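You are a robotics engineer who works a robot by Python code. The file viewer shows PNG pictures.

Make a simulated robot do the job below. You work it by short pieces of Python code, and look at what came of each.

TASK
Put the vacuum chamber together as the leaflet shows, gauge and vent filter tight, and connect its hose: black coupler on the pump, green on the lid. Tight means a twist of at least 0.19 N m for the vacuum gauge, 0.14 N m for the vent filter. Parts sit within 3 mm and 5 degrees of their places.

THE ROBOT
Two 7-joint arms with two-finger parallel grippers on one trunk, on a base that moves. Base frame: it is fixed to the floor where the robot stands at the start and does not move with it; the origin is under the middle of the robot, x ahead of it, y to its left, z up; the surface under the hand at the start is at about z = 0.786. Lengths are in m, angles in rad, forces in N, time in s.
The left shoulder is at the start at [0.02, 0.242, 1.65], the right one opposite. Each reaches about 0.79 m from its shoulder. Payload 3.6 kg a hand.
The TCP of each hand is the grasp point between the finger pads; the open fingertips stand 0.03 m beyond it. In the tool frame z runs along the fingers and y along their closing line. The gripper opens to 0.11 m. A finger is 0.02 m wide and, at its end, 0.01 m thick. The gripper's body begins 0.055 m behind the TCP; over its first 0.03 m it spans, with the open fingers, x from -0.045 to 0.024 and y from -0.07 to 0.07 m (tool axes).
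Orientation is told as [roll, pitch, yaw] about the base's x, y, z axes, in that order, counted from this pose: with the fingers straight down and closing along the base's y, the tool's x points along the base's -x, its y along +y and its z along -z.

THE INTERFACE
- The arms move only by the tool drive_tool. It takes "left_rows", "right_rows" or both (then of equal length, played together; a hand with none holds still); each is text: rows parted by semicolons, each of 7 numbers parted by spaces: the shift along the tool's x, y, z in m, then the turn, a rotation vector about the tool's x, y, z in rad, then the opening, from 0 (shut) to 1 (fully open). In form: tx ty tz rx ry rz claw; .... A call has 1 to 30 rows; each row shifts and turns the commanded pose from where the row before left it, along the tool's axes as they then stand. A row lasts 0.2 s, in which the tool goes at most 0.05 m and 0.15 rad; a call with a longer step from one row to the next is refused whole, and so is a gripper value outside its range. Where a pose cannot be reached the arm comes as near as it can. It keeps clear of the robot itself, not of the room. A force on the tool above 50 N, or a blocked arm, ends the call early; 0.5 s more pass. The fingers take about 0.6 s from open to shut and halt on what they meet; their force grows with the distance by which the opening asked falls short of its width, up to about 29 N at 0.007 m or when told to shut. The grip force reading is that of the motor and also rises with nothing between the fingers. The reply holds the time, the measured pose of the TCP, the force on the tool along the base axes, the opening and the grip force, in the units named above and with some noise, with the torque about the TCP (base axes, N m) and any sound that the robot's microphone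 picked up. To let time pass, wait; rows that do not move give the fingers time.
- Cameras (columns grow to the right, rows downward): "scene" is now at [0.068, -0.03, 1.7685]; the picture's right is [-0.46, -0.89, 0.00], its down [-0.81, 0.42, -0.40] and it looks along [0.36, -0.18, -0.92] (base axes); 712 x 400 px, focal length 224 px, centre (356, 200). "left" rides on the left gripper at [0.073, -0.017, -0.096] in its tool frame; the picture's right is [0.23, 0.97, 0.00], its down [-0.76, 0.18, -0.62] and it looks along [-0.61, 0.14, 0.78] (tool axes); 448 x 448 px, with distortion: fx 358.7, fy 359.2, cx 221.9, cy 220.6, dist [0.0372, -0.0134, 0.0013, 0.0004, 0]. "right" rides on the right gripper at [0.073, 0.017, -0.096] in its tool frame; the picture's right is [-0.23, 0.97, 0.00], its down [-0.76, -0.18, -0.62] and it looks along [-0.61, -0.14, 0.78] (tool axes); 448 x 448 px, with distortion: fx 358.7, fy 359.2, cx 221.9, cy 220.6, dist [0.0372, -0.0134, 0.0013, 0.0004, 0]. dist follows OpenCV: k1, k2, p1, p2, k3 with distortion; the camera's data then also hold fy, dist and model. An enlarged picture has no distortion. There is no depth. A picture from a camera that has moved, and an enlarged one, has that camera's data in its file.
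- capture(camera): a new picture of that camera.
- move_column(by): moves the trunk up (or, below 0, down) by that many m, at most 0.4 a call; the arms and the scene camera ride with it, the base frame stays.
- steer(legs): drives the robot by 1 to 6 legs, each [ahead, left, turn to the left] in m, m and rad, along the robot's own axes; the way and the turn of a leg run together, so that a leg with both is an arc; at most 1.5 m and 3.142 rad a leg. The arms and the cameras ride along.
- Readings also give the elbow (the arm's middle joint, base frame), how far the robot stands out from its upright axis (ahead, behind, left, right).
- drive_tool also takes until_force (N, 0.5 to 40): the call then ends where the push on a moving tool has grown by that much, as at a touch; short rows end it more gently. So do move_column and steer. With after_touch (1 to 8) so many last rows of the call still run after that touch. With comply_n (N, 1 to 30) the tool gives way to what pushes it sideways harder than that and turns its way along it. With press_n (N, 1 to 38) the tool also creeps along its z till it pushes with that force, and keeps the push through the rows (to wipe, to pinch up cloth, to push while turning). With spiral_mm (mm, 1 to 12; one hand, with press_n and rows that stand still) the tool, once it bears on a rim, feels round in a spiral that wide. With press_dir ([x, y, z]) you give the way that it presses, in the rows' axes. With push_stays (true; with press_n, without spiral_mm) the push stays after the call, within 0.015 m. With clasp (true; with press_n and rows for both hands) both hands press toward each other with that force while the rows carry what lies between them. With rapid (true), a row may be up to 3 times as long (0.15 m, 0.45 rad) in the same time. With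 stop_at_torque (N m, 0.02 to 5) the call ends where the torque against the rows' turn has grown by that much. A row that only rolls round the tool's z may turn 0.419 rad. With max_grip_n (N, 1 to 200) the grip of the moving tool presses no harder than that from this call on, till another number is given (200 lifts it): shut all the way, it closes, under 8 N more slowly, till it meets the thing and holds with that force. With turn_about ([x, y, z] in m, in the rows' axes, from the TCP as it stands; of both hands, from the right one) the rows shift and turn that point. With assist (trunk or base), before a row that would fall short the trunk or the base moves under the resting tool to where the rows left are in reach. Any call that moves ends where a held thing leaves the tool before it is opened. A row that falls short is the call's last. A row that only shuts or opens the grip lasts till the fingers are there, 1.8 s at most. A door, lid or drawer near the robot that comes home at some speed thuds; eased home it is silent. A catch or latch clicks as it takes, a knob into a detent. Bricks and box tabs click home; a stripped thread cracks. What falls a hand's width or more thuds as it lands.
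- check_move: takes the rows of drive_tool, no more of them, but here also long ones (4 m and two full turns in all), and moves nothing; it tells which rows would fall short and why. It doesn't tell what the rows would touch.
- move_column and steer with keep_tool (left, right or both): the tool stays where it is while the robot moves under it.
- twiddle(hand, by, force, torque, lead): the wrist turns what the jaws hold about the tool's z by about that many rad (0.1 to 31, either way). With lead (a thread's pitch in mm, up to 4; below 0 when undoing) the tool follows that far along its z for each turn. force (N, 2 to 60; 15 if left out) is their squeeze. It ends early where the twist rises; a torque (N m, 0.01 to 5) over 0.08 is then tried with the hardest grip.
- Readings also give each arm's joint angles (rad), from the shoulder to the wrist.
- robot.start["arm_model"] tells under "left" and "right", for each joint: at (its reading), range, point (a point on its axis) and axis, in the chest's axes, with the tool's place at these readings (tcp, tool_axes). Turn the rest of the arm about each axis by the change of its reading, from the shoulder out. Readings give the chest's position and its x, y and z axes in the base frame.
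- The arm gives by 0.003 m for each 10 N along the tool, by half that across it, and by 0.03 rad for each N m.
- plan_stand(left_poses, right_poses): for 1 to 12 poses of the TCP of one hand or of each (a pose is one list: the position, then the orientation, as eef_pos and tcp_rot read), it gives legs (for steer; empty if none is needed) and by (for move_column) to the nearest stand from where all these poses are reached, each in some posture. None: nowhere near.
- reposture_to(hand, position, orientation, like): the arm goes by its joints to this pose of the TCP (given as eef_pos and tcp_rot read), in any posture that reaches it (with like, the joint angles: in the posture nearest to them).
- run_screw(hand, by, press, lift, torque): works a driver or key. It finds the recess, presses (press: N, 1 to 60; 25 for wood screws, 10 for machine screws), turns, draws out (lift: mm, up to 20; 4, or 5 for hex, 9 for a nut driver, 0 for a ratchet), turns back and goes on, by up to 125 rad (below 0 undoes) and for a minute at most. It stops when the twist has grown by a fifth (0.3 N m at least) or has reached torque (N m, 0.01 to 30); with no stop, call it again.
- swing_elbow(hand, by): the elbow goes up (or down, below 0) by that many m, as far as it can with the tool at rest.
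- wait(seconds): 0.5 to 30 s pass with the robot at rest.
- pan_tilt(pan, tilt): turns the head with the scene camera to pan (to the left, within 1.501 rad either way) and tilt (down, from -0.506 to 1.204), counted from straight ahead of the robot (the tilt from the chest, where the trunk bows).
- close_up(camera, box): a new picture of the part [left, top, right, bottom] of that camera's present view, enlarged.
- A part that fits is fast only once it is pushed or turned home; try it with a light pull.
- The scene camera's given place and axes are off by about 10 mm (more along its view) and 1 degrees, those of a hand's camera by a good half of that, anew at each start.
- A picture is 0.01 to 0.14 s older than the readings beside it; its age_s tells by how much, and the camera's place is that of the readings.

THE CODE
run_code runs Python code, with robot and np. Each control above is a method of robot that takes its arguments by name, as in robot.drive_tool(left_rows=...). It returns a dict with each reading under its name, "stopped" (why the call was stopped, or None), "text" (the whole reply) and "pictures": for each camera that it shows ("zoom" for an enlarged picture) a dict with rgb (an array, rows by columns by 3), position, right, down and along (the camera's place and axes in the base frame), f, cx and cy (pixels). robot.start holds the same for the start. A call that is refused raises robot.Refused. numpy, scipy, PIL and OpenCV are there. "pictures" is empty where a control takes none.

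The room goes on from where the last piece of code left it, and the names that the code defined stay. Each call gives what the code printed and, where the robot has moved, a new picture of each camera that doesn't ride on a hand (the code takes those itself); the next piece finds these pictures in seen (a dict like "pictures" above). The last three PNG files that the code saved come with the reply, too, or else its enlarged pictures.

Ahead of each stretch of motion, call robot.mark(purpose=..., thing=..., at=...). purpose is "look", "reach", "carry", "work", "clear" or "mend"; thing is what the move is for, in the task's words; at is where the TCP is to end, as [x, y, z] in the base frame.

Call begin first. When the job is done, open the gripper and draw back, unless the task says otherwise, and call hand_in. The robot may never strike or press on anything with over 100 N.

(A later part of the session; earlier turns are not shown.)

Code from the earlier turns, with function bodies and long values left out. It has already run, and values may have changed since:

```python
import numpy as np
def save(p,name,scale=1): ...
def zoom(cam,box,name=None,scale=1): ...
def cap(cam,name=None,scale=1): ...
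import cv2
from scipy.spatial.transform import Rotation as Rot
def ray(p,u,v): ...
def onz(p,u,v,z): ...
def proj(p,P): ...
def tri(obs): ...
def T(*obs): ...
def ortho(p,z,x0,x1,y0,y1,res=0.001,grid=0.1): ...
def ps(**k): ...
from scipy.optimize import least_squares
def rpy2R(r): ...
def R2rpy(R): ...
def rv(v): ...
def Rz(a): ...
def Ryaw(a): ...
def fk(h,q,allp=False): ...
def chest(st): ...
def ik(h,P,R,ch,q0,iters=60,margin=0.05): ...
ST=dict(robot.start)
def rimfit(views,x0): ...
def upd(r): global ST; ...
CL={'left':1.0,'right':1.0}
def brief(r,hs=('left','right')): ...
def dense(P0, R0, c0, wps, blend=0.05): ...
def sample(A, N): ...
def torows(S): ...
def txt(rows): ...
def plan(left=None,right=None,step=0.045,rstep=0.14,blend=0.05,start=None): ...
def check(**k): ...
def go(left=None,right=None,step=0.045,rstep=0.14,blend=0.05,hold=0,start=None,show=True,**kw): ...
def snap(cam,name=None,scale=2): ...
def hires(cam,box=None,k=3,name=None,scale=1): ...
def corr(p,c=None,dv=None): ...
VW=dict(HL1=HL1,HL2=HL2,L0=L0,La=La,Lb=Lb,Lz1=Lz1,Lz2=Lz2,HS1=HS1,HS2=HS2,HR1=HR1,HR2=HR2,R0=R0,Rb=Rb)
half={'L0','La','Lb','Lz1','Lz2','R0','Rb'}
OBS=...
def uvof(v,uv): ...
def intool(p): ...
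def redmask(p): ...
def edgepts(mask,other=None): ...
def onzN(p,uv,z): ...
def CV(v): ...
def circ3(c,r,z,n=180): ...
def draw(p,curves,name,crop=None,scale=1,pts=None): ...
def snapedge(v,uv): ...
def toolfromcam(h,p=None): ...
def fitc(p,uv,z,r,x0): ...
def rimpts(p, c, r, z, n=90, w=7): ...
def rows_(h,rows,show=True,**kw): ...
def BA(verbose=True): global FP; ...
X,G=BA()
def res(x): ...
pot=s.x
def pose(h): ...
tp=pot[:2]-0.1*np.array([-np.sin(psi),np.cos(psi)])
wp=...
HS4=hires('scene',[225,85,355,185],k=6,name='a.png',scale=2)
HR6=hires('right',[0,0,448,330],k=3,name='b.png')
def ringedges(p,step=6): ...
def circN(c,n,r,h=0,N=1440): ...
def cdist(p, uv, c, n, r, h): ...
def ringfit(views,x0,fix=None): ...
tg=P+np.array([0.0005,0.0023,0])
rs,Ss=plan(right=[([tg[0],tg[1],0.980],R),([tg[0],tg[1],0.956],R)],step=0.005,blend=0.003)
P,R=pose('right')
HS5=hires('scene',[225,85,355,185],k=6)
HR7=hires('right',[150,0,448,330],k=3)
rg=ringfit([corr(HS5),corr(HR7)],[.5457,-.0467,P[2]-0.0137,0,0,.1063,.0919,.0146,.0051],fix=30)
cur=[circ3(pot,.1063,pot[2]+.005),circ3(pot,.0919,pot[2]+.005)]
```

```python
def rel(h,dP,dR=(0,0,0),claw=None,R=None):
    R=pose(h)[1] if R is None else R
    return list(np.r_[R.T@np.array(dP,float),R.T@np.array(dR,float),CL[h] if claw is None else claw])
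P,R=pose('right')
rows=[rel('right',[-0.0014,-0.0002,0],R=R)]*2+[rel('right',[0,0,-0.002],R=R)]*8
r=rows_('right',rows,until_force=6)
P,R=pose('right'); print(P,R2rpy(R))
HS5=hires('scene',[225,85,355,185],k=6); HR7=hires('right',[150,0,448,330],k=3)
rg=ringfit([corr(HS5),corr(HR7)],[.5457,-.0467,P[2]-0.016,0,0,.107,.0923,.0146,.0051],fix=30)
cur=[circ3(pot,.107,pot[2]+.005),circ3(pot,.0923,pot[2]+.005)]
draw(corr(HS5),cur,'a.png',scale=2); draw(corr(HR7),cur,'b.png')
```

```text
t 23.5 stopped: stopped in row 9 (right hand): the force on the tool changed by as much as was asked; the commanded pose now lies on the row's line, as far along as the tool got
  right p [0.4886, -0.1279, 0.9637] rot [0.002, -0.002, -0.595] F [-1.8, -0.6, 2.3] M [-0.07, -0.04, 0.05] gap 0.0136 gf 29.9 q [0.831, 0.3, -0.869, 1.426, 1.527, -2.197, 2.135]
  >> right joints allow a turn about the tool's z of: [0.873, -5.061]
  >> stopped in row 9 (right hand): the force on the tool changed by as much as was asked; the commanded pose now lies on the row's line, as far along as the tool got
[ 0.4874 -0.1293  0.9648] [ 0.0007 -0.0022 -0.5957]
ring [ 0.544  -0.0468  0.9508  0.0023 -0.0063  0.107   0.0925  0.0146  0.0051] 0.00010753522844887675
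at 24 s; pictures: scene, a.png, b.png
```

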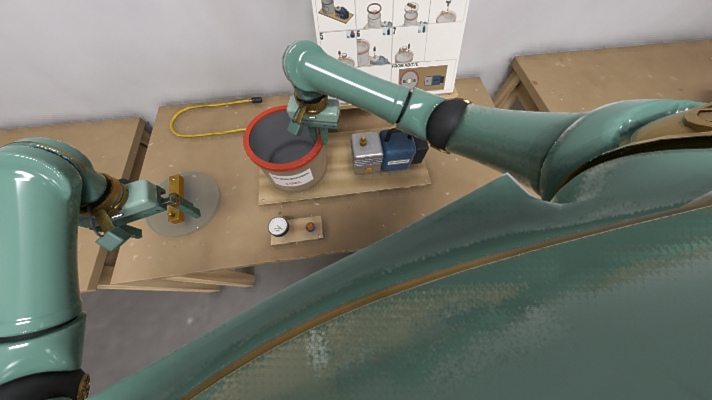

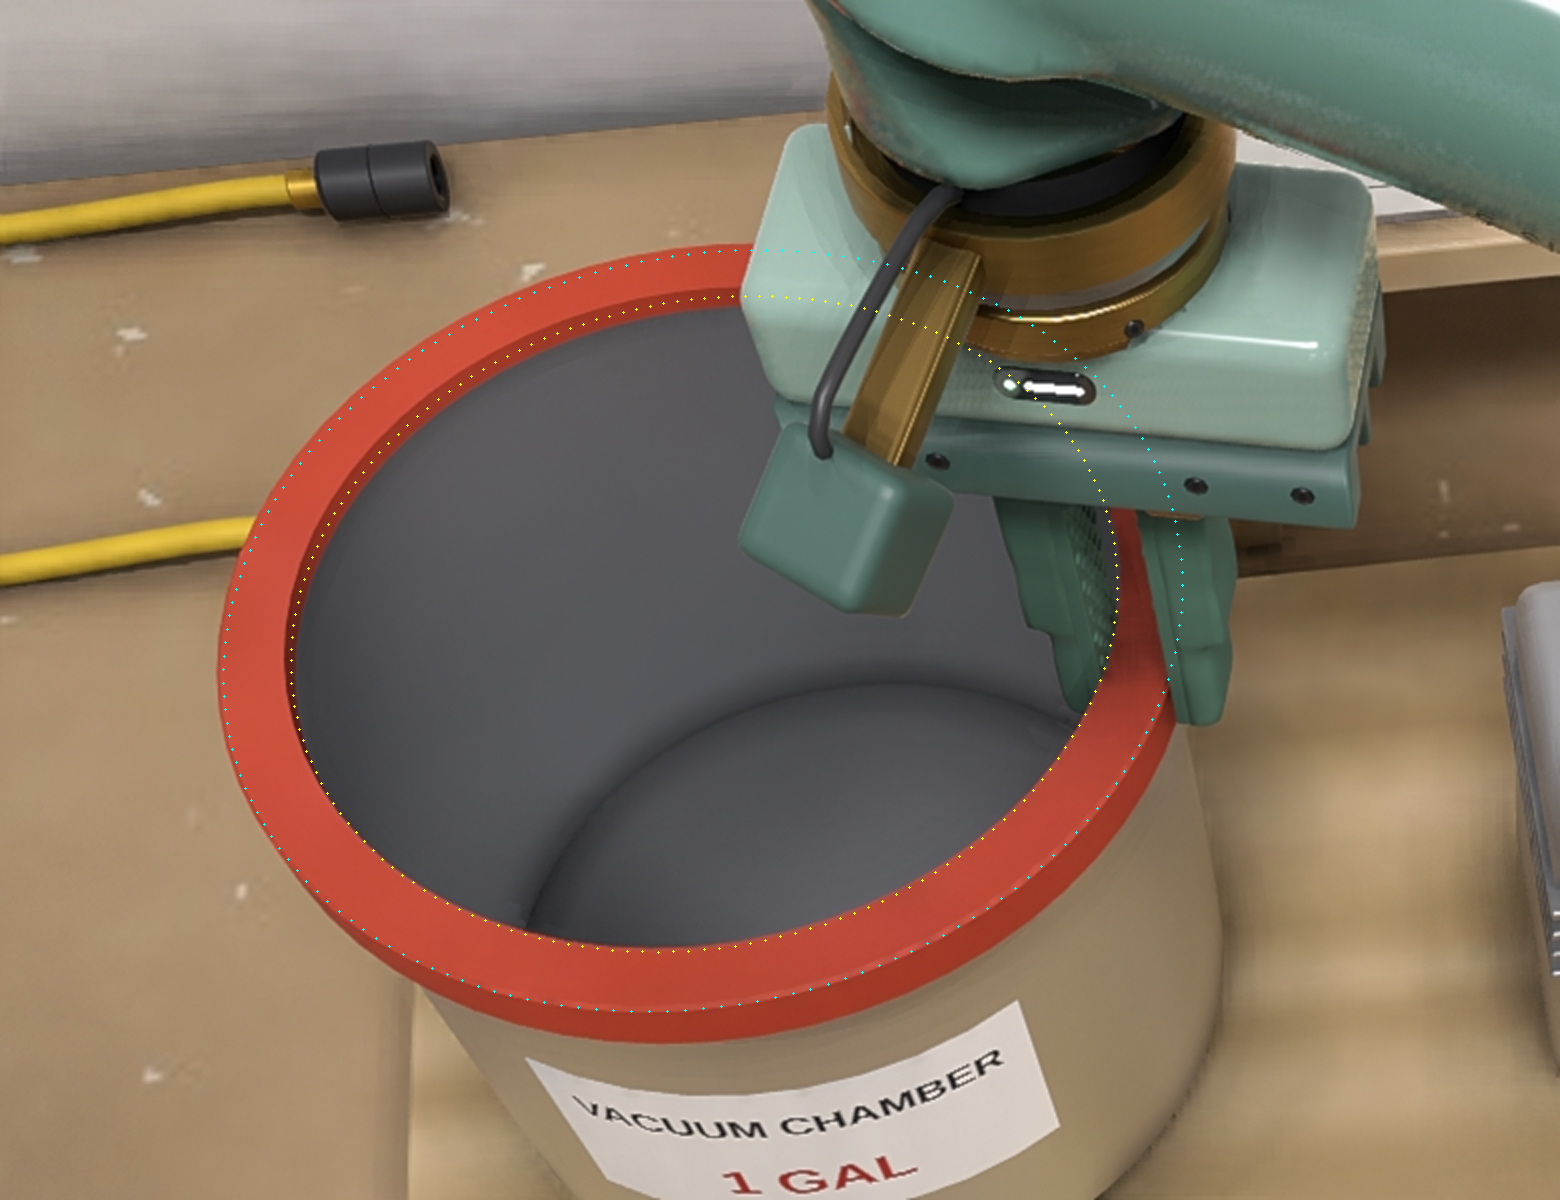

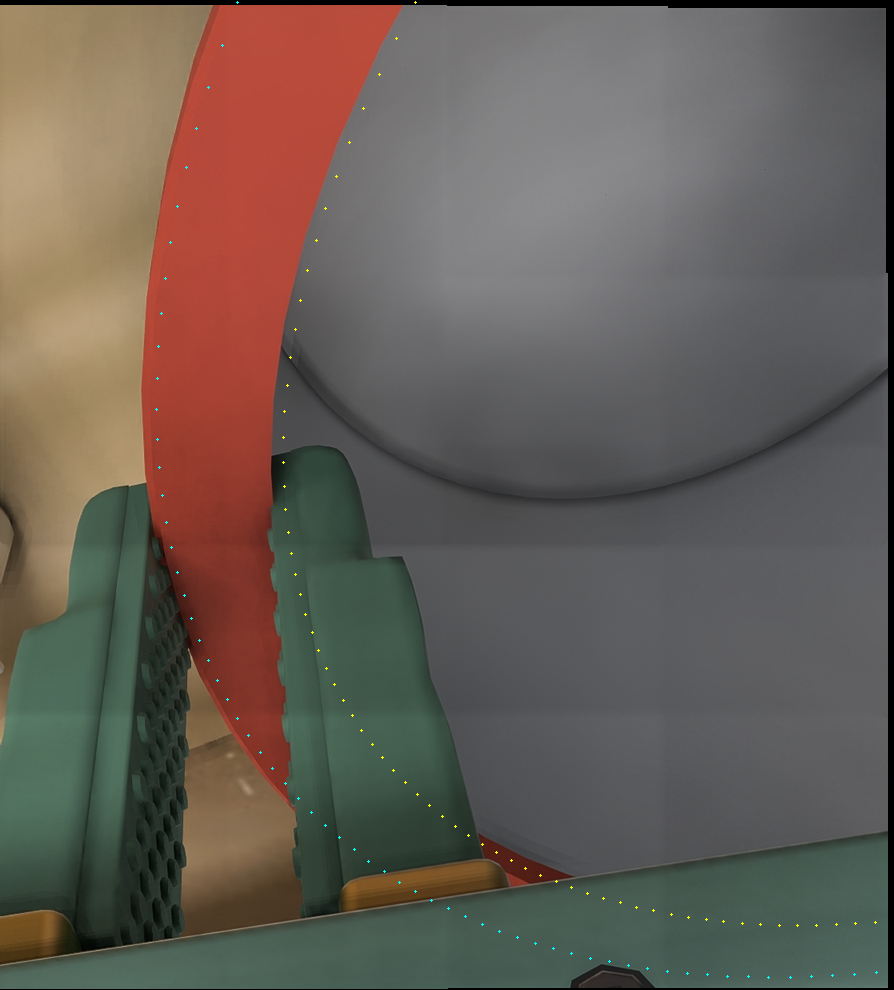

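```python
robot.mark(purpose='work',thing='gasket',at=[0.488,-0.129,0.963])
r=rows_('right',[[0,0,0.0015,0,0,0,0]]*5+[[0,0,0,0,0,0,0]]*2,until_force=14)
P,R=pose('right'); print(P,R2rpy(R))
HS5=hires('scene',[225,85,355,185],k=6); HR7=hires('right',[150,0,448,330],k=3)
rg=ringfit([corr(HS5)],[.5457,-.0467,0.948,0,0,.107,.0923,.0146,.0051],fix=30)
draw(corr(HS5),cur,'a.png',scale=2); draw(corr(HR7),cur,'b.png')
```

```text
t 25.2 stopped: stopped in row 6 (right hand): the force on the tool changed by as much as was asked; the commanded pose now lies on the row's line, as far along as the tool got
  right p [0.489, -0.1278, 0.9637] rot [-0.001, 0.0, -0.591] F [-4.0, 0.0, 1.3] M [-0.06, 0.11, 0.23] gap 0.0136 gf 29.3 q [0.834, 0.3, -0.869, 1.421, 1.531, -2.196, 2.128]
  >> right joints allow a turn about the tool's z of: [0.873, -5.061]
  >> stopped in row 6 (right hand): the force on the tool changed by as much as was asked; the commanded pose now lies on the row's line, as far along as the tool got
[ 0.4885 -0.1285  0.9648] [-0.0007  0.0012 -0.592 ]
ring [ 0.5429 -0.0464  0.952   0.0023 -0.0047  0.107   0.0923  0.014   0.0051] 0.00013415703380342814
at 25 s; pictures: scene, a.png, b.png
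```

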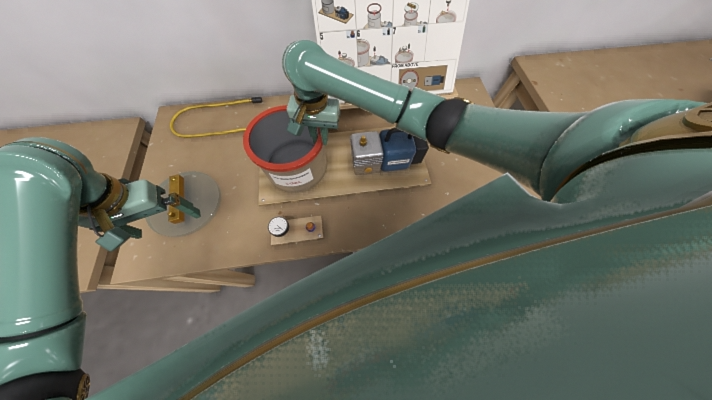

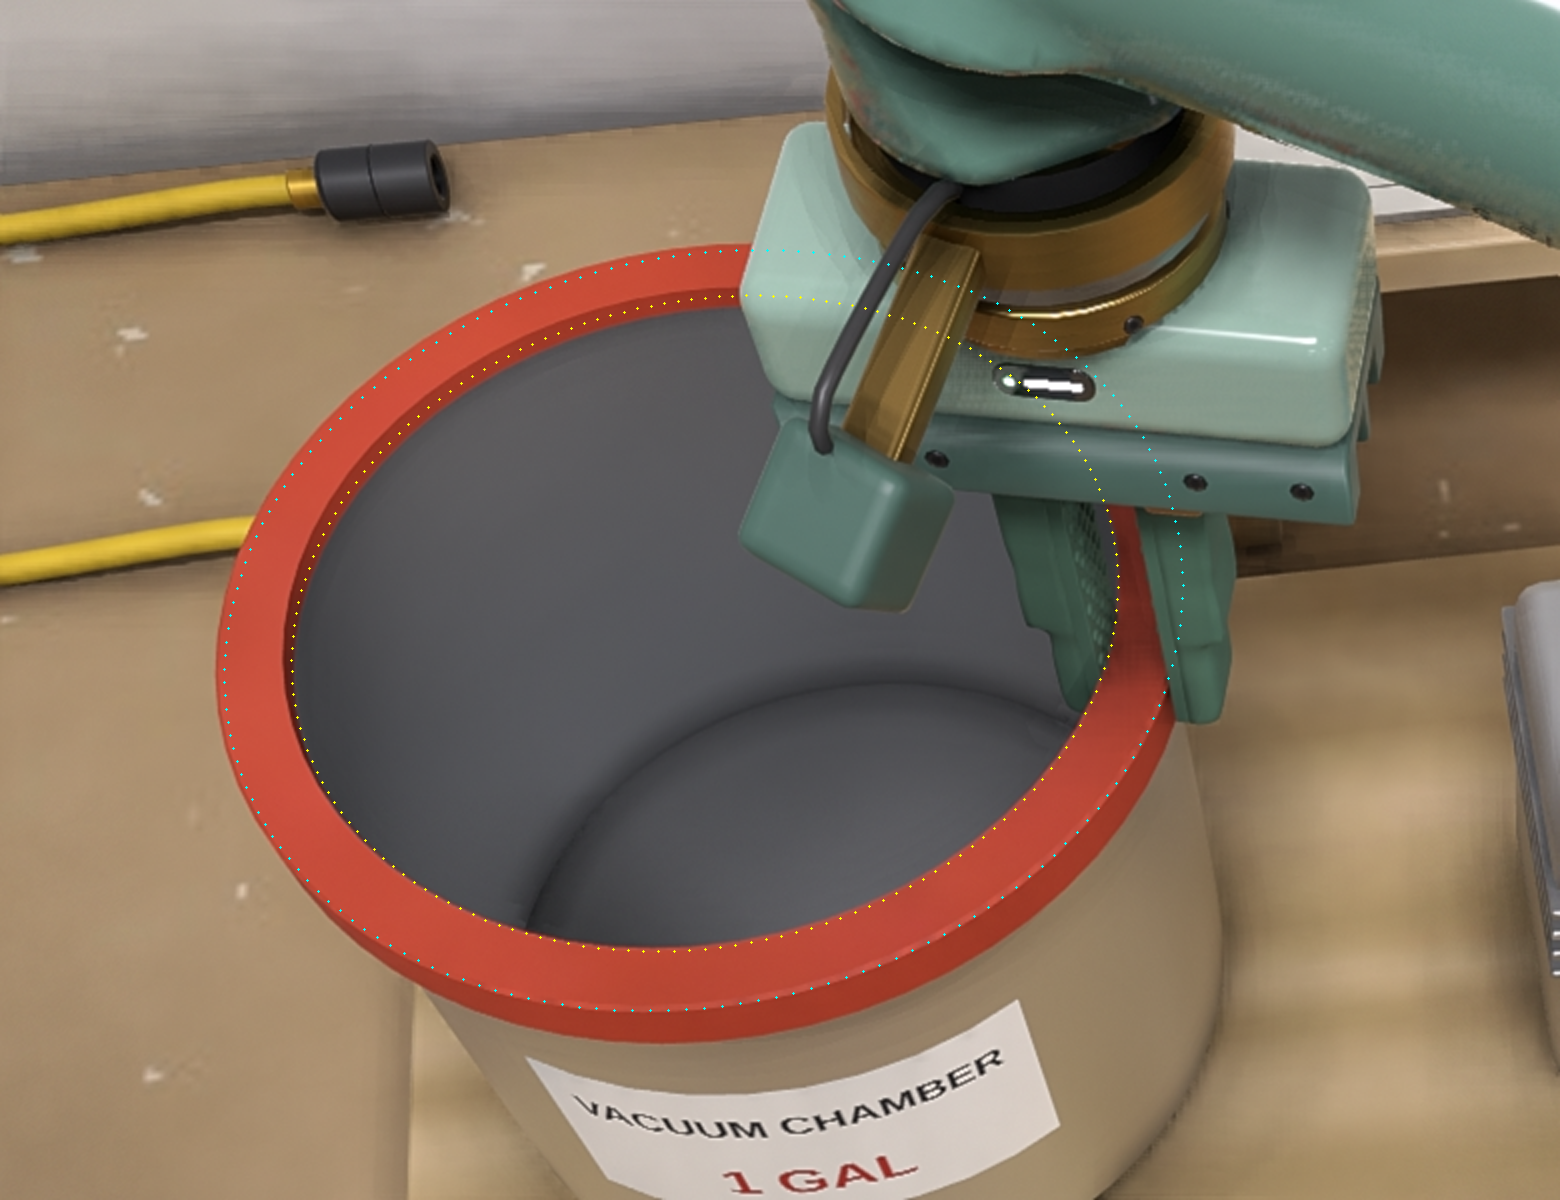

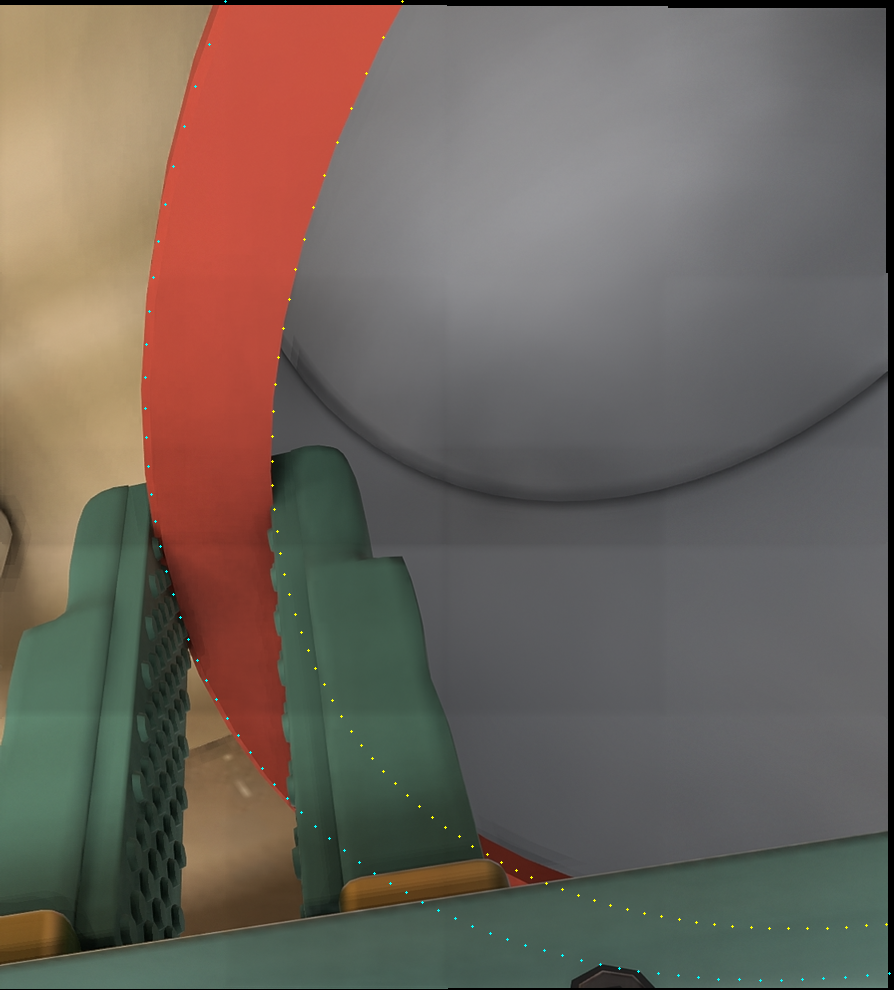

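```python
P,R=pose('right')
robot.mark(purpose='clear',thing='gasket',at=[0.36,-0.30,1.05])
r=rows_('right',[[0,0,0,0,0,0,0.36]],show=False)
wp=[(P+[0,0,0.06],R,0.36),([0.36,-0.30,1.05],Ryaw(-0.1),0.5)]
check(right=wp,blend=0.03)
r=go(right=wp,blend=0.03)
HS6=hires('scene',[225,85,355,185],k=6)
rg=ringfit([corr(HS6)],[.5457,-.0467,0.948,0,0,.107,.0923,.0146,.0051],fix=30)
draw(corr(HS6),cur,'a.png',scale=2)
UU=np.array([0.940,-0.341,0]); UU/=np.linalg.norm(UU); VV=np.array([-UU[1],UU[0],0]); ZZ=np.array([0,0,1.]); YAW=np.arctan2(UU[1],UU[0])
def uv_(P): P=np.array(P); return np.array([P[:2]@UU[:2],P[:2]@VV[:2]]+list(P[2:]))
def W(u,v,z): return u*UU+v*VV+z*ZZ
for q in[(490,525),(625,452)]: print('wall foot',uv_(onz(CV('HR1'),*q,0)))
for q in[(912,613)]: print('wall foot',uv_(onz(CV('HL1'),925,597,0)))
for n in('tJ','tK','tFR'): print(n,uv_(X[n]))
```

```text
9 rows: every row is in reach
9 rows
t 29.1 stopped: None
  right p [0.36, -0.3024, 1.0462] rot [0.0, -0.007, -0.103] F [0.3, -0.8, 0.2] M [0.01, -0.05, -0.01] gap 0.0548 gf 0.1 q [0.553, 0.984, -0.59, 2.155, 1.977, -2.314, 1.791]
  >> right joints allow a turn about the tool's z of: [1.222, -5.061]
  err right [-0.0005 -0.0008 -0.004 ] [-0.0006 -0.0067 -0.0038]
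ring [ 0.5437 -0.0465  0.9509  0.004  -0.0014  0.107   0.0926  0.0146  0.0051] 0.00012970828506345122
wall foot [ 0.9039 -1.0965  0.    ]
wall foot [ 0.8948 -0.8803  0.    ]
wall foot [0.9052 1.1048 0.    ]
tJ [0.8757 0.6617 0.7799]
tK [0.228  0.6589 0.7799]
tFR [ 0.8773 -0.6348  0.7799]
at 29 s; pictures: scene, a.png
```

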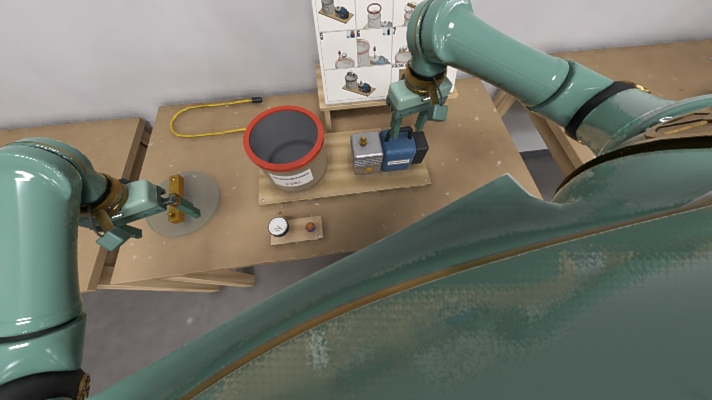

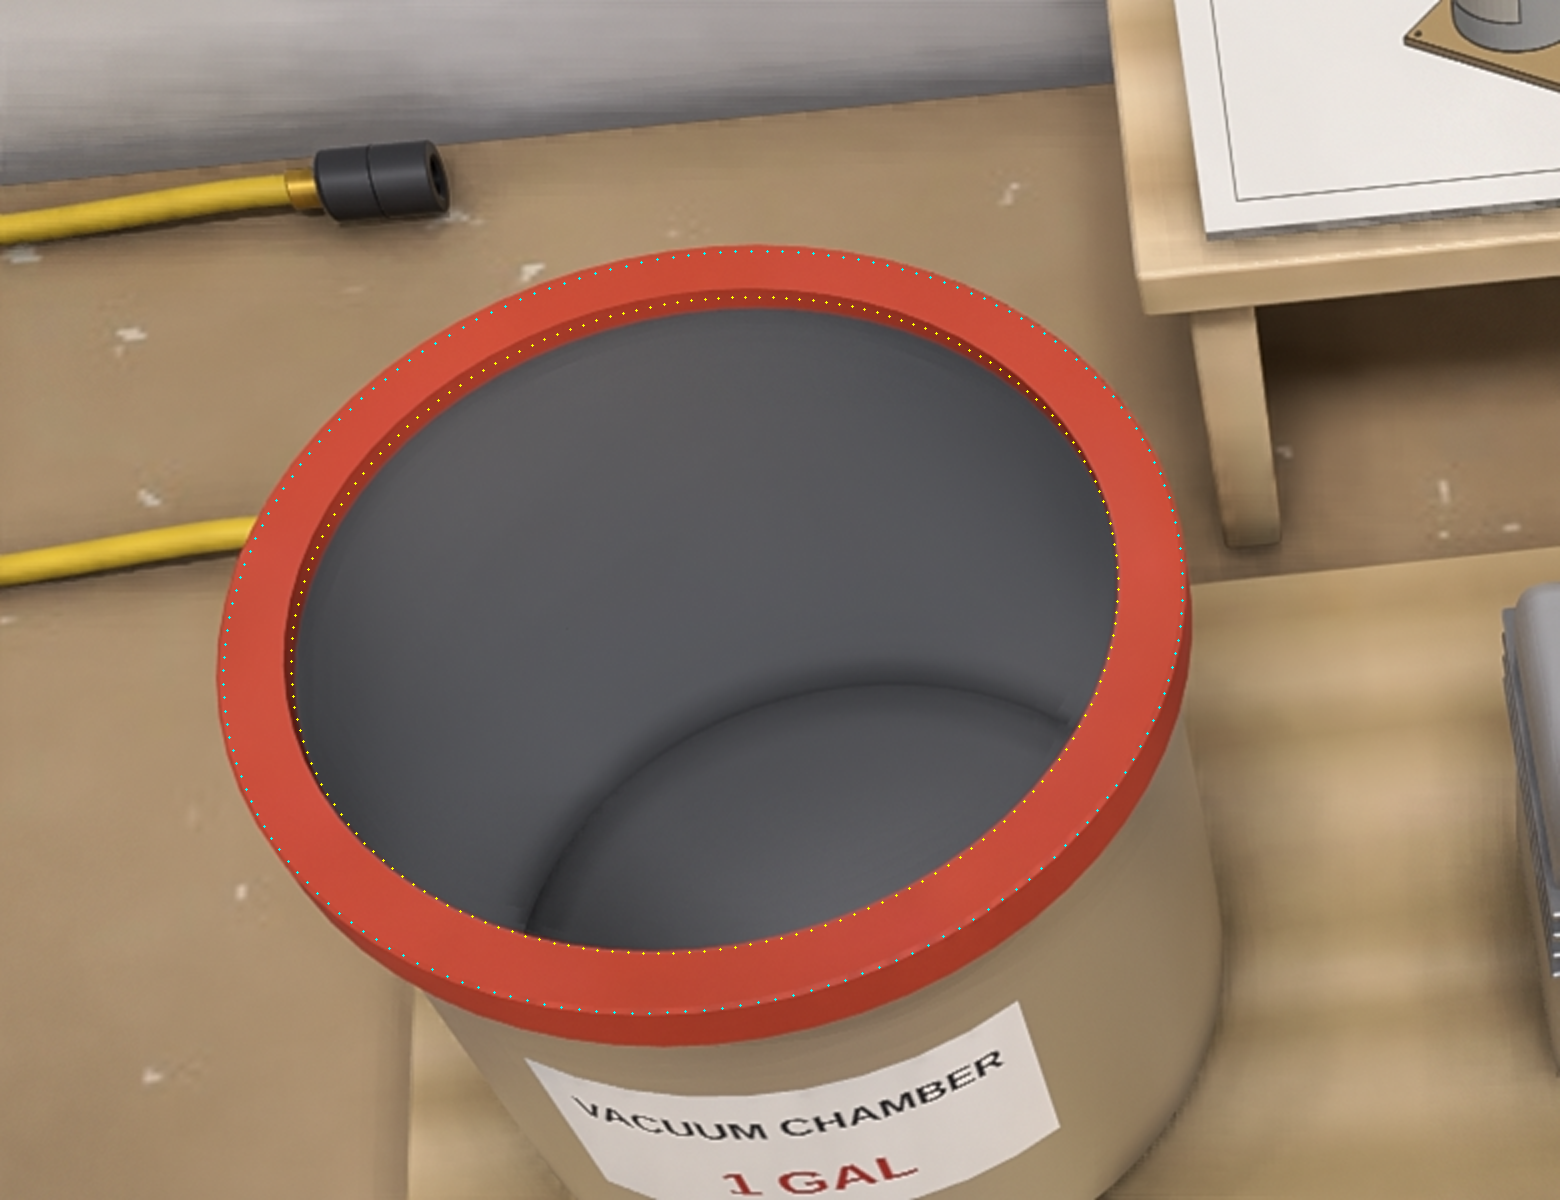

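```python
d=W(0.02,0.085,0)[:2]; th=YAW-ST['robot x, y, heading'][2]
al=Rz(-th/2)[:2,:2]@d; print(al,th)
robot.mark(purpose='reach',thing='lid',at=[0.587,0.314,0.83])
r=upd(robot.steer(legs=[[float(al[0]),float(al[1]),float(th)]])); print(r['text'])
r=upd(robot.pan_tilt(pan=0.2,tilt=0.95)); print(r['head pan, tilt'])
```

```text
[0.0344 0.0803] -0.34900203586124245
t: 30.9
left_eef_pos: [0.5314, 0.1722, 0.9907]
left_tcp_rot: [-0.004, -0.003, -0.451]
left_contact_force: [-0.2, -0.1, 0.0]
left_ft_torque: [-0.02, -0.01, 0.03]
left_finger_gap: 0.1101
left_gripper_force: 0.1
left_joint angles: [0.464, 0.497, -0.386, 1.855, 1.796, -2.679, 1.557]
left_elbow: [0.3457, 0.3699, 1.0798]
right_eef_pos: [0.2812, -0.3332, 1.0463]
right_tcp_rot: [0.0, -0.006, -0.459]
right_contact_force: [-0.7, 1.0, 0.3]
right_ft_torque: [-0.01, 0.04, -0.01]
right_finger_gap: 0.0548
right_gripper_force: 0.0
right_joint angles: [0.559, 0.983, -0.593, 2.155, 1.981, -2.318, 1.794]
right_elbow: [0.0188, -0.4396, 1.1725]
trunk travel left (down, up): [-0.439, 0.325]
robot x, y, heading: [0.0483, 0.077, -0.358]
stands out: [0.469, 0.299, 0.455, 0.57]
chest position: [0.0668, 0.0671, 1.3247]
chest axes: [[0.9364, -0.3469, -0.0529], [0.3474, 0.9377, -0.0002], [0.0497, -0.0182, 0.9986]]
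head pan, tilt: [-0.473, 1.157]
[0.199, 0.951]
at 32 s; pictures: scene
```

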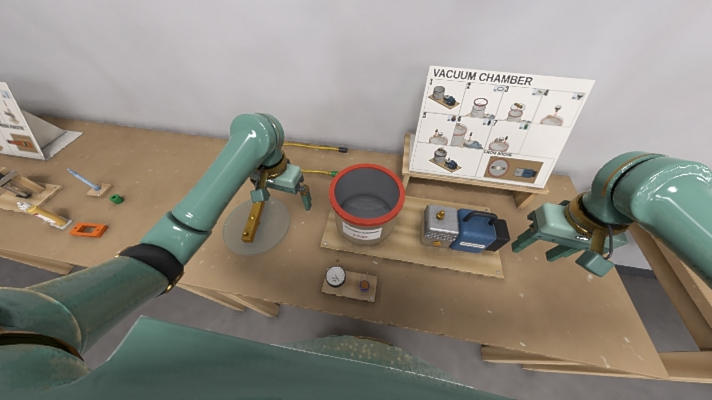

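```python
HS7=hires('scene',[200,125,530,320],k=5,name='a.png'); VW['HS7']=HS7
HL3=hires('left',[0,0,448,350],k=3,name='b.png'); VW['HL3']=HL3
for v in('HS7','HL3'):
    q=corr(VW[v]); 
    print(v,{n:np.round(proj(q,X[n])[0]).tolist() for n in X if (0<proj(q,X[n])[0]).all() and (proj(q,X[n])[0]<q['rgb'].shape[1::-1]).all()})
q=corr(snap('scene'))
print('base front',uv_(onz(q,360,337,0.25)),uv_(onz(q,360,337,0.35)), 'chest',uv_(onz(q,330,355,1.25)),uv_(q['position']))
```

```text
HS7 {'tA': [512.0, 489.0], 'tB': [362.0, 388.0], 'tC': [286.0, 317.0], 'tD': [63.0, 710.0], 'tF': [16.0, 621.0], 'tG': [143.0, 660.0], 'tH': [612.0, 159.0], 'tI': [758.0, 168.0], 'tJ': [319.0, 64.0], 'screwNL': [626.0, 589.0], 'tstain': [687.0, 677.0], 'screwNR': [1490.0, 735.0], 'screwFR': [1431.0, 427.0], 'tspot': [1593.0, 670.0], 'pnip': [1213.0, 432.0], 'gauge': [674.0, 749.0], 'studG': [257.0, 456.0], 'studF': [283.0, 380.0], 'studN': [223.0, 536.0], 'label1': [711.0, 482.0], 'label2': [716.0, 531.0]}
HL3 {'tA': [694.0, 318.0], 'tB': [1084.0, 554.0], 'tC': [1257.0, 701.0], 'tH': [639.0, 1001.0], 'tI': [370.0, 994.0], 'screwNL': [301.0, 16.0], 'studF': [1286.0, 561.0]}
base front [0.2232 0.0953 0.25  ] [0.2162 0.0963 0.35  ] chest [0.1383 0.1258 1.25  ] [0.1394 0.1079 1.4521]
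at 32 s; pictures: a.png, b.png
```

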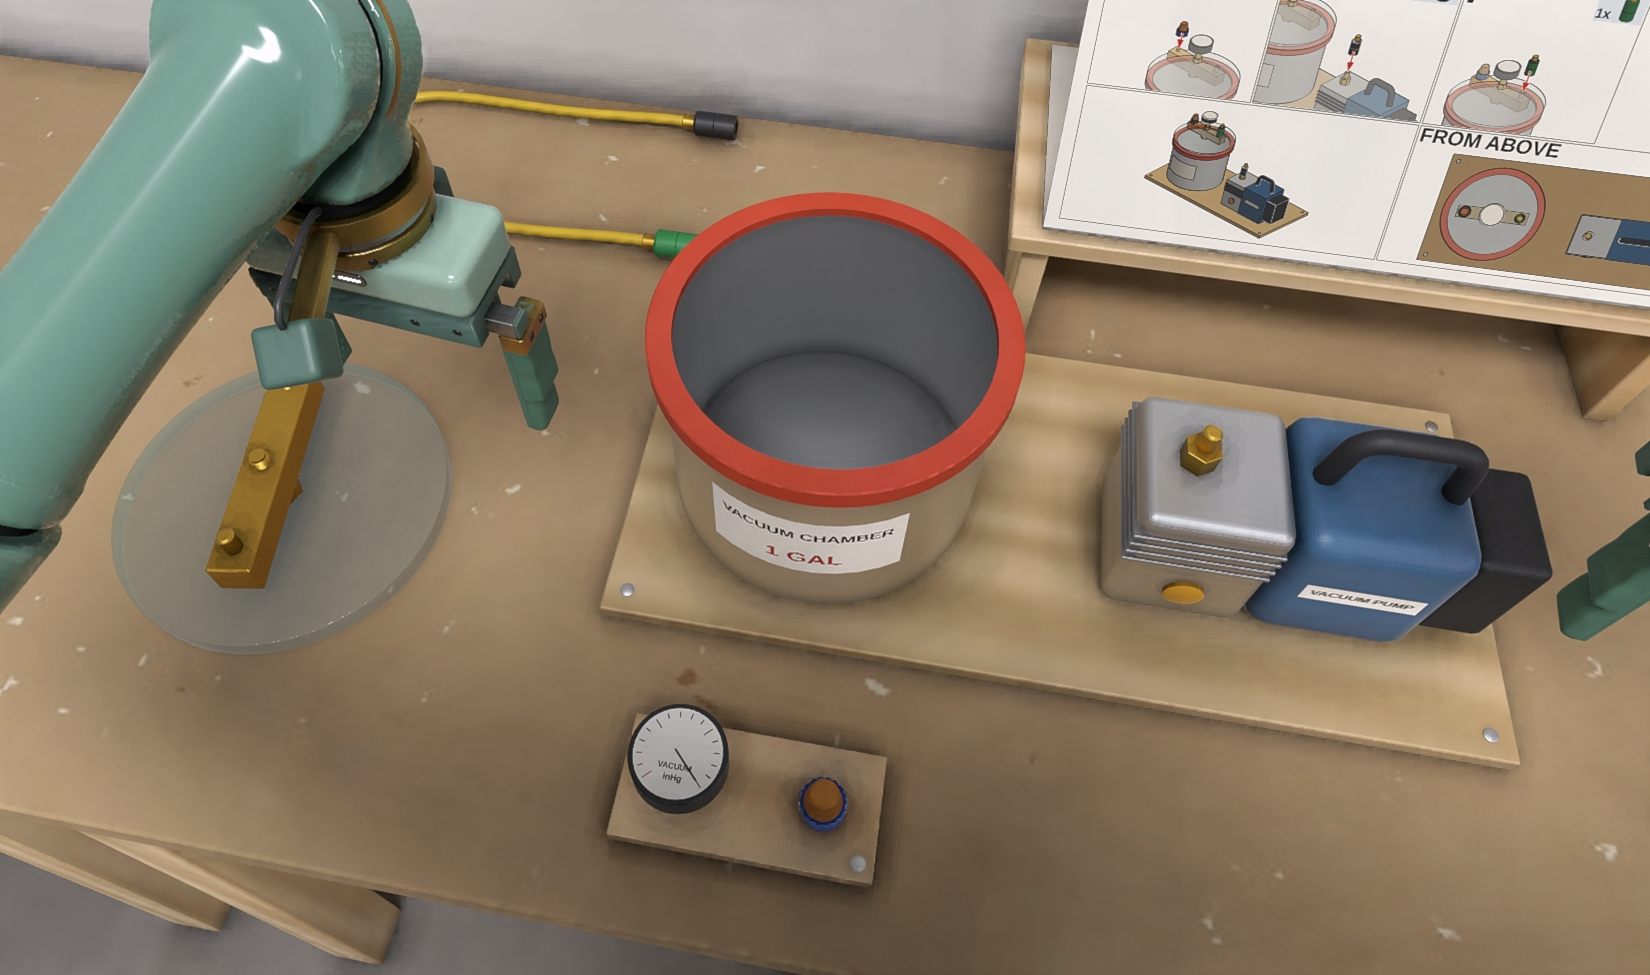

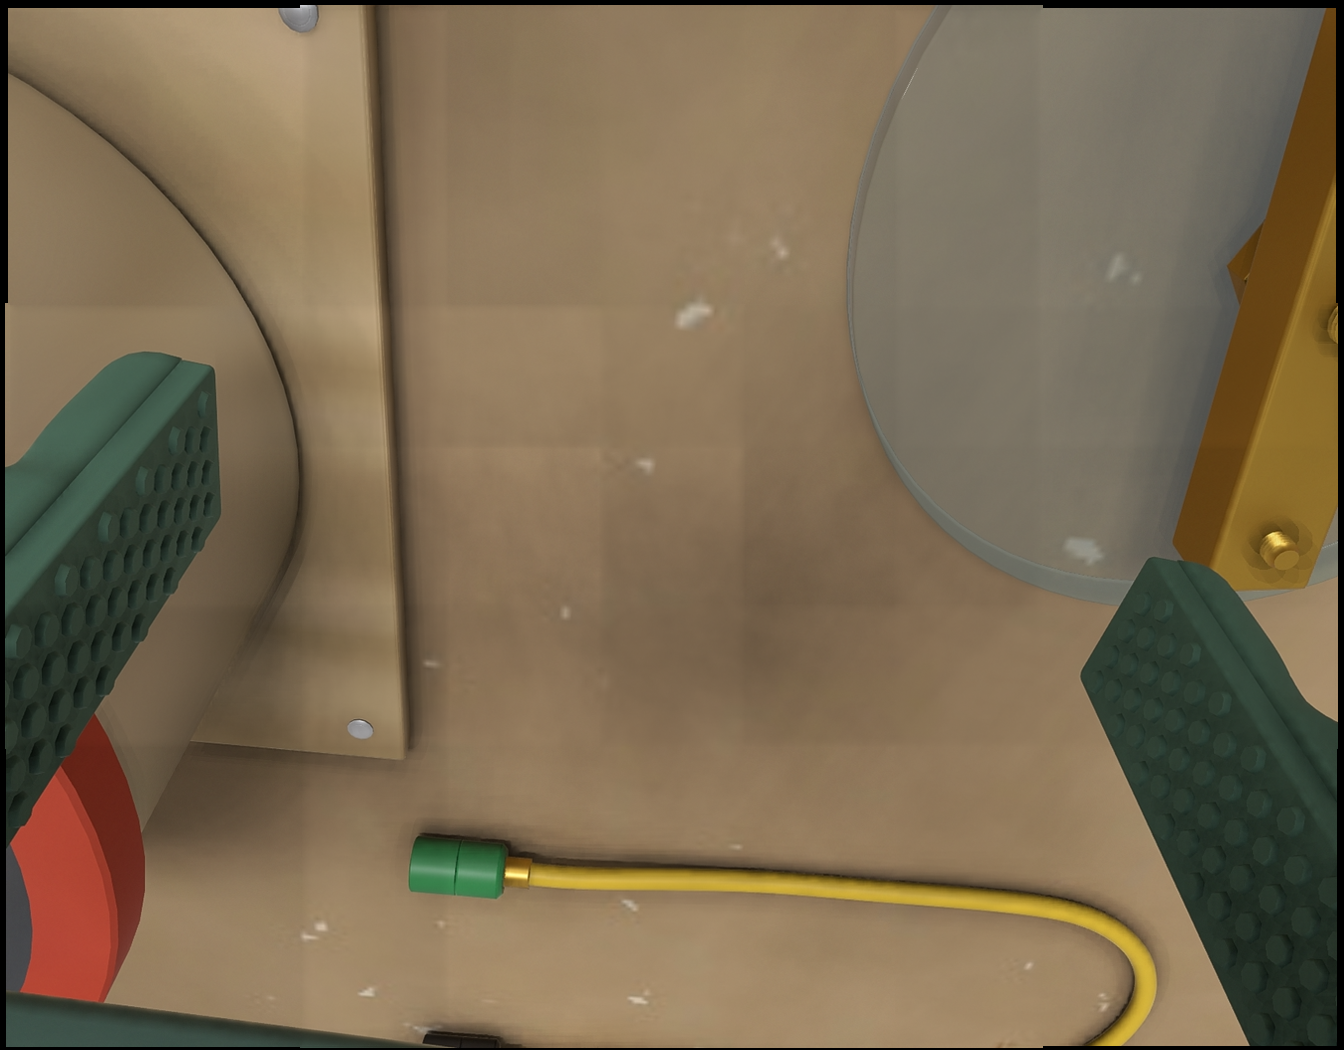

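```python
OBS['tA'].update(HS7=(513,489),HL3=(693,316)); OBS['tB'].update(HS7=(363,388),HL3=(1083,550)); OBS['tD']['HS7']=(63,711); OBS['tF']['HS7']=(16,622); OBS['tG']['HS7']=(143,660)
OBS['tH'].update(HS7=(612,159),HL3=(638,999)); OBS['tI'].update(HS7=(758,168),HL3=(368,992)); OBS['screwNL'].update(HS7=(627,590),HL3=(299,13))
OBS['tstain']['HS7']=(687,677); OBS['screwNR']['HS7']=(1490,735); OBS['screwFR']['HS7']=(1431,426); OBS['pnip'].update(HS7=(1213,432),HR6=(146,706)); VW['HR6']=HR6
OBS['screwFR']['HR6']=(141,869)
OBS['gauge']['HS7']=(675,749); OBS['studG']['HS7']=(257,456); OBS['studF']['HL3']=(1286,559); OBS['label1']['HS7']=(712,482)
OBS['barNR']=dict(HL2=(841,590),HL1=(778,276),Lz1=(636,288)); OBS['barNL']=dict(HL2=(929,612),HL1=(831,293),HS7=(206,570))
OBS['barFR']=dict(HL2=(671,917),HL1=(675,542),Lz1=(291,689)); OBS['barFL']=dict(HL2=(742,935),HL1=(724,555),Lz1=(372,718),HL3=(1306,588))
OBS['barNRb']=dict(HL2=(833,541),HL1=(777,257),Lz1=(604,232),HS7=(263,588))
X,G=BA()
def fitcirc(D,x0):
    def res(x): return np.concatenate([np.hypot(*(onzN(CV(v),np.array(q,float)/(2 if v in half else 1),x[2])[:,:2]-x[:2]).T)-x[3] for v,q in D.items()])
    s=least_squares(res,x0); return s.x,np.std(s.fun)
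top={'HL2':[(800,419),(600,470),(500,560),(1000,478),(930,880),(640,897),(500,785)],'HL1':[(770,180),(620,219),(900,235),(760,568),(600,512),(900,502)],'Lz1':[(530,90),(316,141),(130,290),(250,703),(400,711),(110,590)]}
bot={'HL2':[(790,397),(640,437),(950,428),(800,880),(640,862)],'HL3':[(937,8),(872,150),(847,270),(1000,548),(1130,580)],'Lz1':[(520,63),(300,110),(690,92),(340,682),(470,675)]}
print(fitcirc(top,[.587,.314,.792,.107])); print(fitcirc(bot,[.587,.314,.78,.107]))
ax=X['studF']-X['studN']; print('bar yaw',np.arctan2(ax[1],ax[0]),[np.arctan2(*(X[a]-X[b])[[1,0]]) for a,b in(('barFR','barNR'),('barFL','barNL'))])
print('bar c',np.mean([X[k] for k in('barNR','barNL','barFR','barFL')],0),np.linalg.norm(X['barNR']-X['barNL']),np.linalg.norm(X['barNR']-X['barFR']))
lc=X['studG']
draw(CV('HL2'),[circ3(lc,.108,.780),circ3(lc,.108,.792)],'a.png')
```

```text
left [-0.0014 -0.0046  0.014   0.0017 -0.0141  0.0029] +- [0.0003 0.0005 0.0007 0.0015 0.0017 0.0013]
right [-0.0011 -0.0018 -0.0028  0.0021 -0.001   0.0035] +- [0.0004 0.0005 0.0008 0.002  0.0021 0.0013]
scene [-0.0074 -0.0014  0.009  -0.0039  0.0163  0.0089] +- [0.001  0.0013 0.0009 0.0016 0.0012 0.0011]
zt 0.7799058912930317 fp [0.0097 0.001  0.03  ] rms 0.48755972662513186
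big [('tbig', 'HS2', array([ 0.6, -2.3])), ('tspot', 'HS2', array([-0.8, -2.6]))]
screwNL [0.4789 0.0943 0.792 ]
screwNR [ 0.3003 -0.3991  0.7935]
screwFR [ 0.5068 -0.4736  0.7937]
pnip [ 0.453  -0.242   0.9302]
gauge [0.3568 0.0743 0.846 ]
studG [0.5868 0.3141 0.8395]
studF [0.6447 0.3028 0.8397]
studN [0.5267 0.3246 0.8487]
label1 [0.486  0.0343 0.8988]
label2 [0.4862 0.0341 0.8387]
barNR [0.5103 0.315  0.8329]
barNL [0.5158 0.3411 0.8305]
barFR [0.6579 0.2871 0.8305]
barFL [0.6622 0.3134 0.8318]
barNRb [0.5103 0.3157 0.8075]
(array([0.5862, 0.3148, 0.7962, 0.1078]), np.float64(0.0014428154288067948))
(array([0.5874, 0.3157, 0.7794, 0.1082]), np.float64(0.0010874913487120379))
bar yaw -0.1823479440971021 [np.float64(-0.18676573694617607), np.float64(-0.18703266934033808)]
bar c [0.5865 0.3141 0.8314] 0.026769142611307566 0.15026034300978822
at 32 s; pictures: a.png
```

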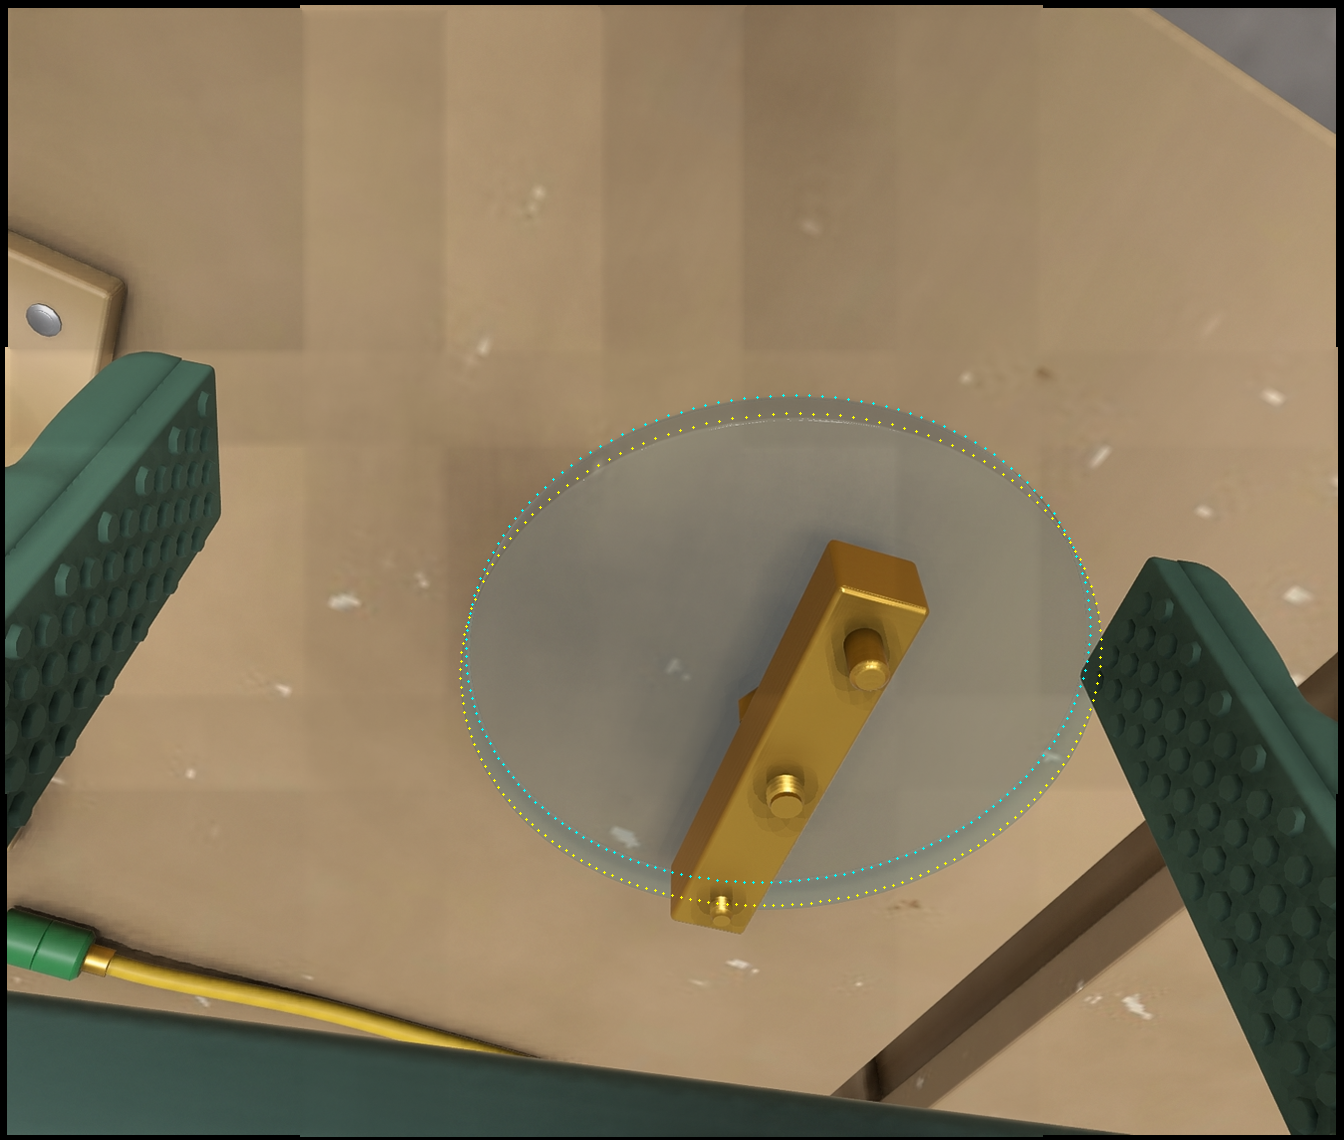

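```python
lc=np.array([0.5867,0.3142]); ly=-0.185; fy=YAW+np.pi/2
pc=pot[:2].copy()
def chain(h,wps,ch=None,q=None,verbose=True,start=None):
    ch=chest(ST) if ch is None else ch; q=np.array(ST[h+'_joint angles'] if q is None else q,float)
    P,R=pose(h) if start is None else start; worst=0
    for w in wps:
        A=dense(P,R,1,[w],0)
        for a in A[np.unique(np.r_[np.arange(0,len(A),25),len(A)-1])]:
            q,e=ik(h,a[:3],Rot.from_quat(a[3:7]).as_matrix(),ch,q,iters=25); worst=max(worst,e)
        P,R=A[-1,:3],Rot.from_quat(A[-1,3:7]).as_matrix()
        if verbose:
            _,_,pts,_=fk(h,q,True); print(np.round(q,2),'err %.4f'%worst,'elbow uvz',uv_(ch[1]@pts[3]+ch[0]).round(3),'wrist',uv_(ch[1]@pts[5]+ch[0]).round(3)); worst=0
    return q
wpA=[([lc[0],lc[1],0.90],Ryaw(ly)),([lc[0],lc[1],0.838],None),([lc[0],lc[1]-0.03,1.04],None),([pc[0],pc[1],1.04],Ryaw(fy)),([pc[0],pc[1],1.005],None)]
chain('left',wpA)
rs,_=plan(left=wpA,step=0.12,rstep=0.4,blend=0); print(robot.check_move(left_rows=txt(rs['left']))['text'])
```

```text
[ 0.3   0.49  0.01  1.49  1.24 -2.18  0.89] err 0.0001 elbow uvz [0.157 0.472 1.064] wrist [0.444 0.495 1.09 ]
[ 0.3   0.46 -0.05  1.3   1.06 -1.88  0.69] err 0.0000 elbow uvz [0.159 0.463 1.06 ] wrist [0.444 0.495 1.028]
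[ 0.5   0.71 -0.18  1.76  2.01 -2.75  1.65] err 0.0002 elbow uvz [0.193 0.524 1.12 ] wrist [0.455 0.467 1.23 ]
[ 1.78  0.16 -2.16  1.31  2.26 -1.27  2.95] err 0.0002 elbow uvz [0.372 0.349 1.358] wrist [0.529 0.142 1.23 ]
[ 1.71  0.14 -2.18  1.26  2.2  -1.22  2.93] err 0.0002 elbow uvz [0.374 0.343 1.334] wrist [0.529 0.142 1.195]
every row is in reach
at 32 s; pictures: scene
```

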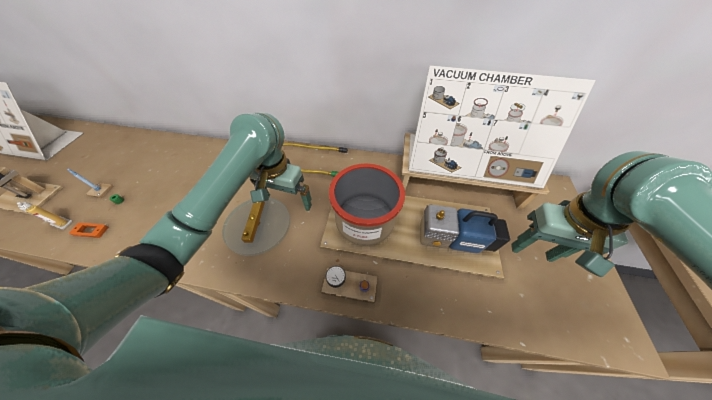

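```python
for extra in(0.15,0.4,0.7):
    w=wpA+[(None,Ryaw(fy+extra))]
    rs,_=plan(left=w,step=0.12,rstep=0.4,blend=0); print(extra,robot.check_move(left_rows=txt(rs['left']))['text'])
wpB=[([0.56,0.25,0.95],Ryaw(-1.9)),([lc[0],lc[1],0.90],Ryaw(ly-np.pi)),([lc[0],lc[1],0.838],None),([lc[0],lc[1]-0.03,1.04],None),([pc[0],pc[1],1.04],Ryaw(fy-np.pi)),([pc[0],pc[1],1.005],None)]
chain('left',wpB)
rs,_=plan(left=wpB,step=0.14,rstep=0.4,blend=0); print(robot.check_move(left_rows=txt(rs['left']))['text'])
```

```text
0.15 every row is in reach
0.4 every row is in reach
0.7 left hand would fall short: row 11, 12 (row 11: joint 3, 7 at its end (1 is at the shoulder); short by 0.002 m and 0.244 rad; another posture of the arm reaches the last pose; with assist the robot looks for a place from which the rows are in reach)
[ 0.32  0.37 -0.02  1.73  1.46 -2.6  -0.4 ] err 0.0002 elbow uvz [0.166 0.438 1.051] wrist [0.441 0.426 1.14 ]
[ 0.3   0.57 -0.09  1.49  1.3  -2.11 -2.21] err 0.0002 elbow uvz [0.155 0.492 1.076] wrist [0.444 0.495 1.09 ]
[ 0.3   0.52 -0.13  1.3   1.12 -1.84 -2.41] err 0.0000 elbow uvz [0.158 0.477 1.067] wrist [0.444 0.495 1.028]
[ 0.52  0.76 -0.24  1.76  1.96 -2.62 -1.56] err 0.0002 elbow uvz [0.191 0.536 1.132] wrist [0.455 0.467 1.23 ]
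[ 1.04  0.14 -0.93  1.31  1.72 -2.36  0.19] err 0.0002 elbow uvz [0.332 0.345 1.167] wrist [0.529 0.142 1.23 ]
[ 0.98  0.12 -0.92  1.26  1.58 -2.26  0.07] err 0.0000 elbow uvz [0.321 0.339 1.15 ] wrist [0.529 0.142 1.195]
every row is in reach
at 32 s; pictures: scene
```

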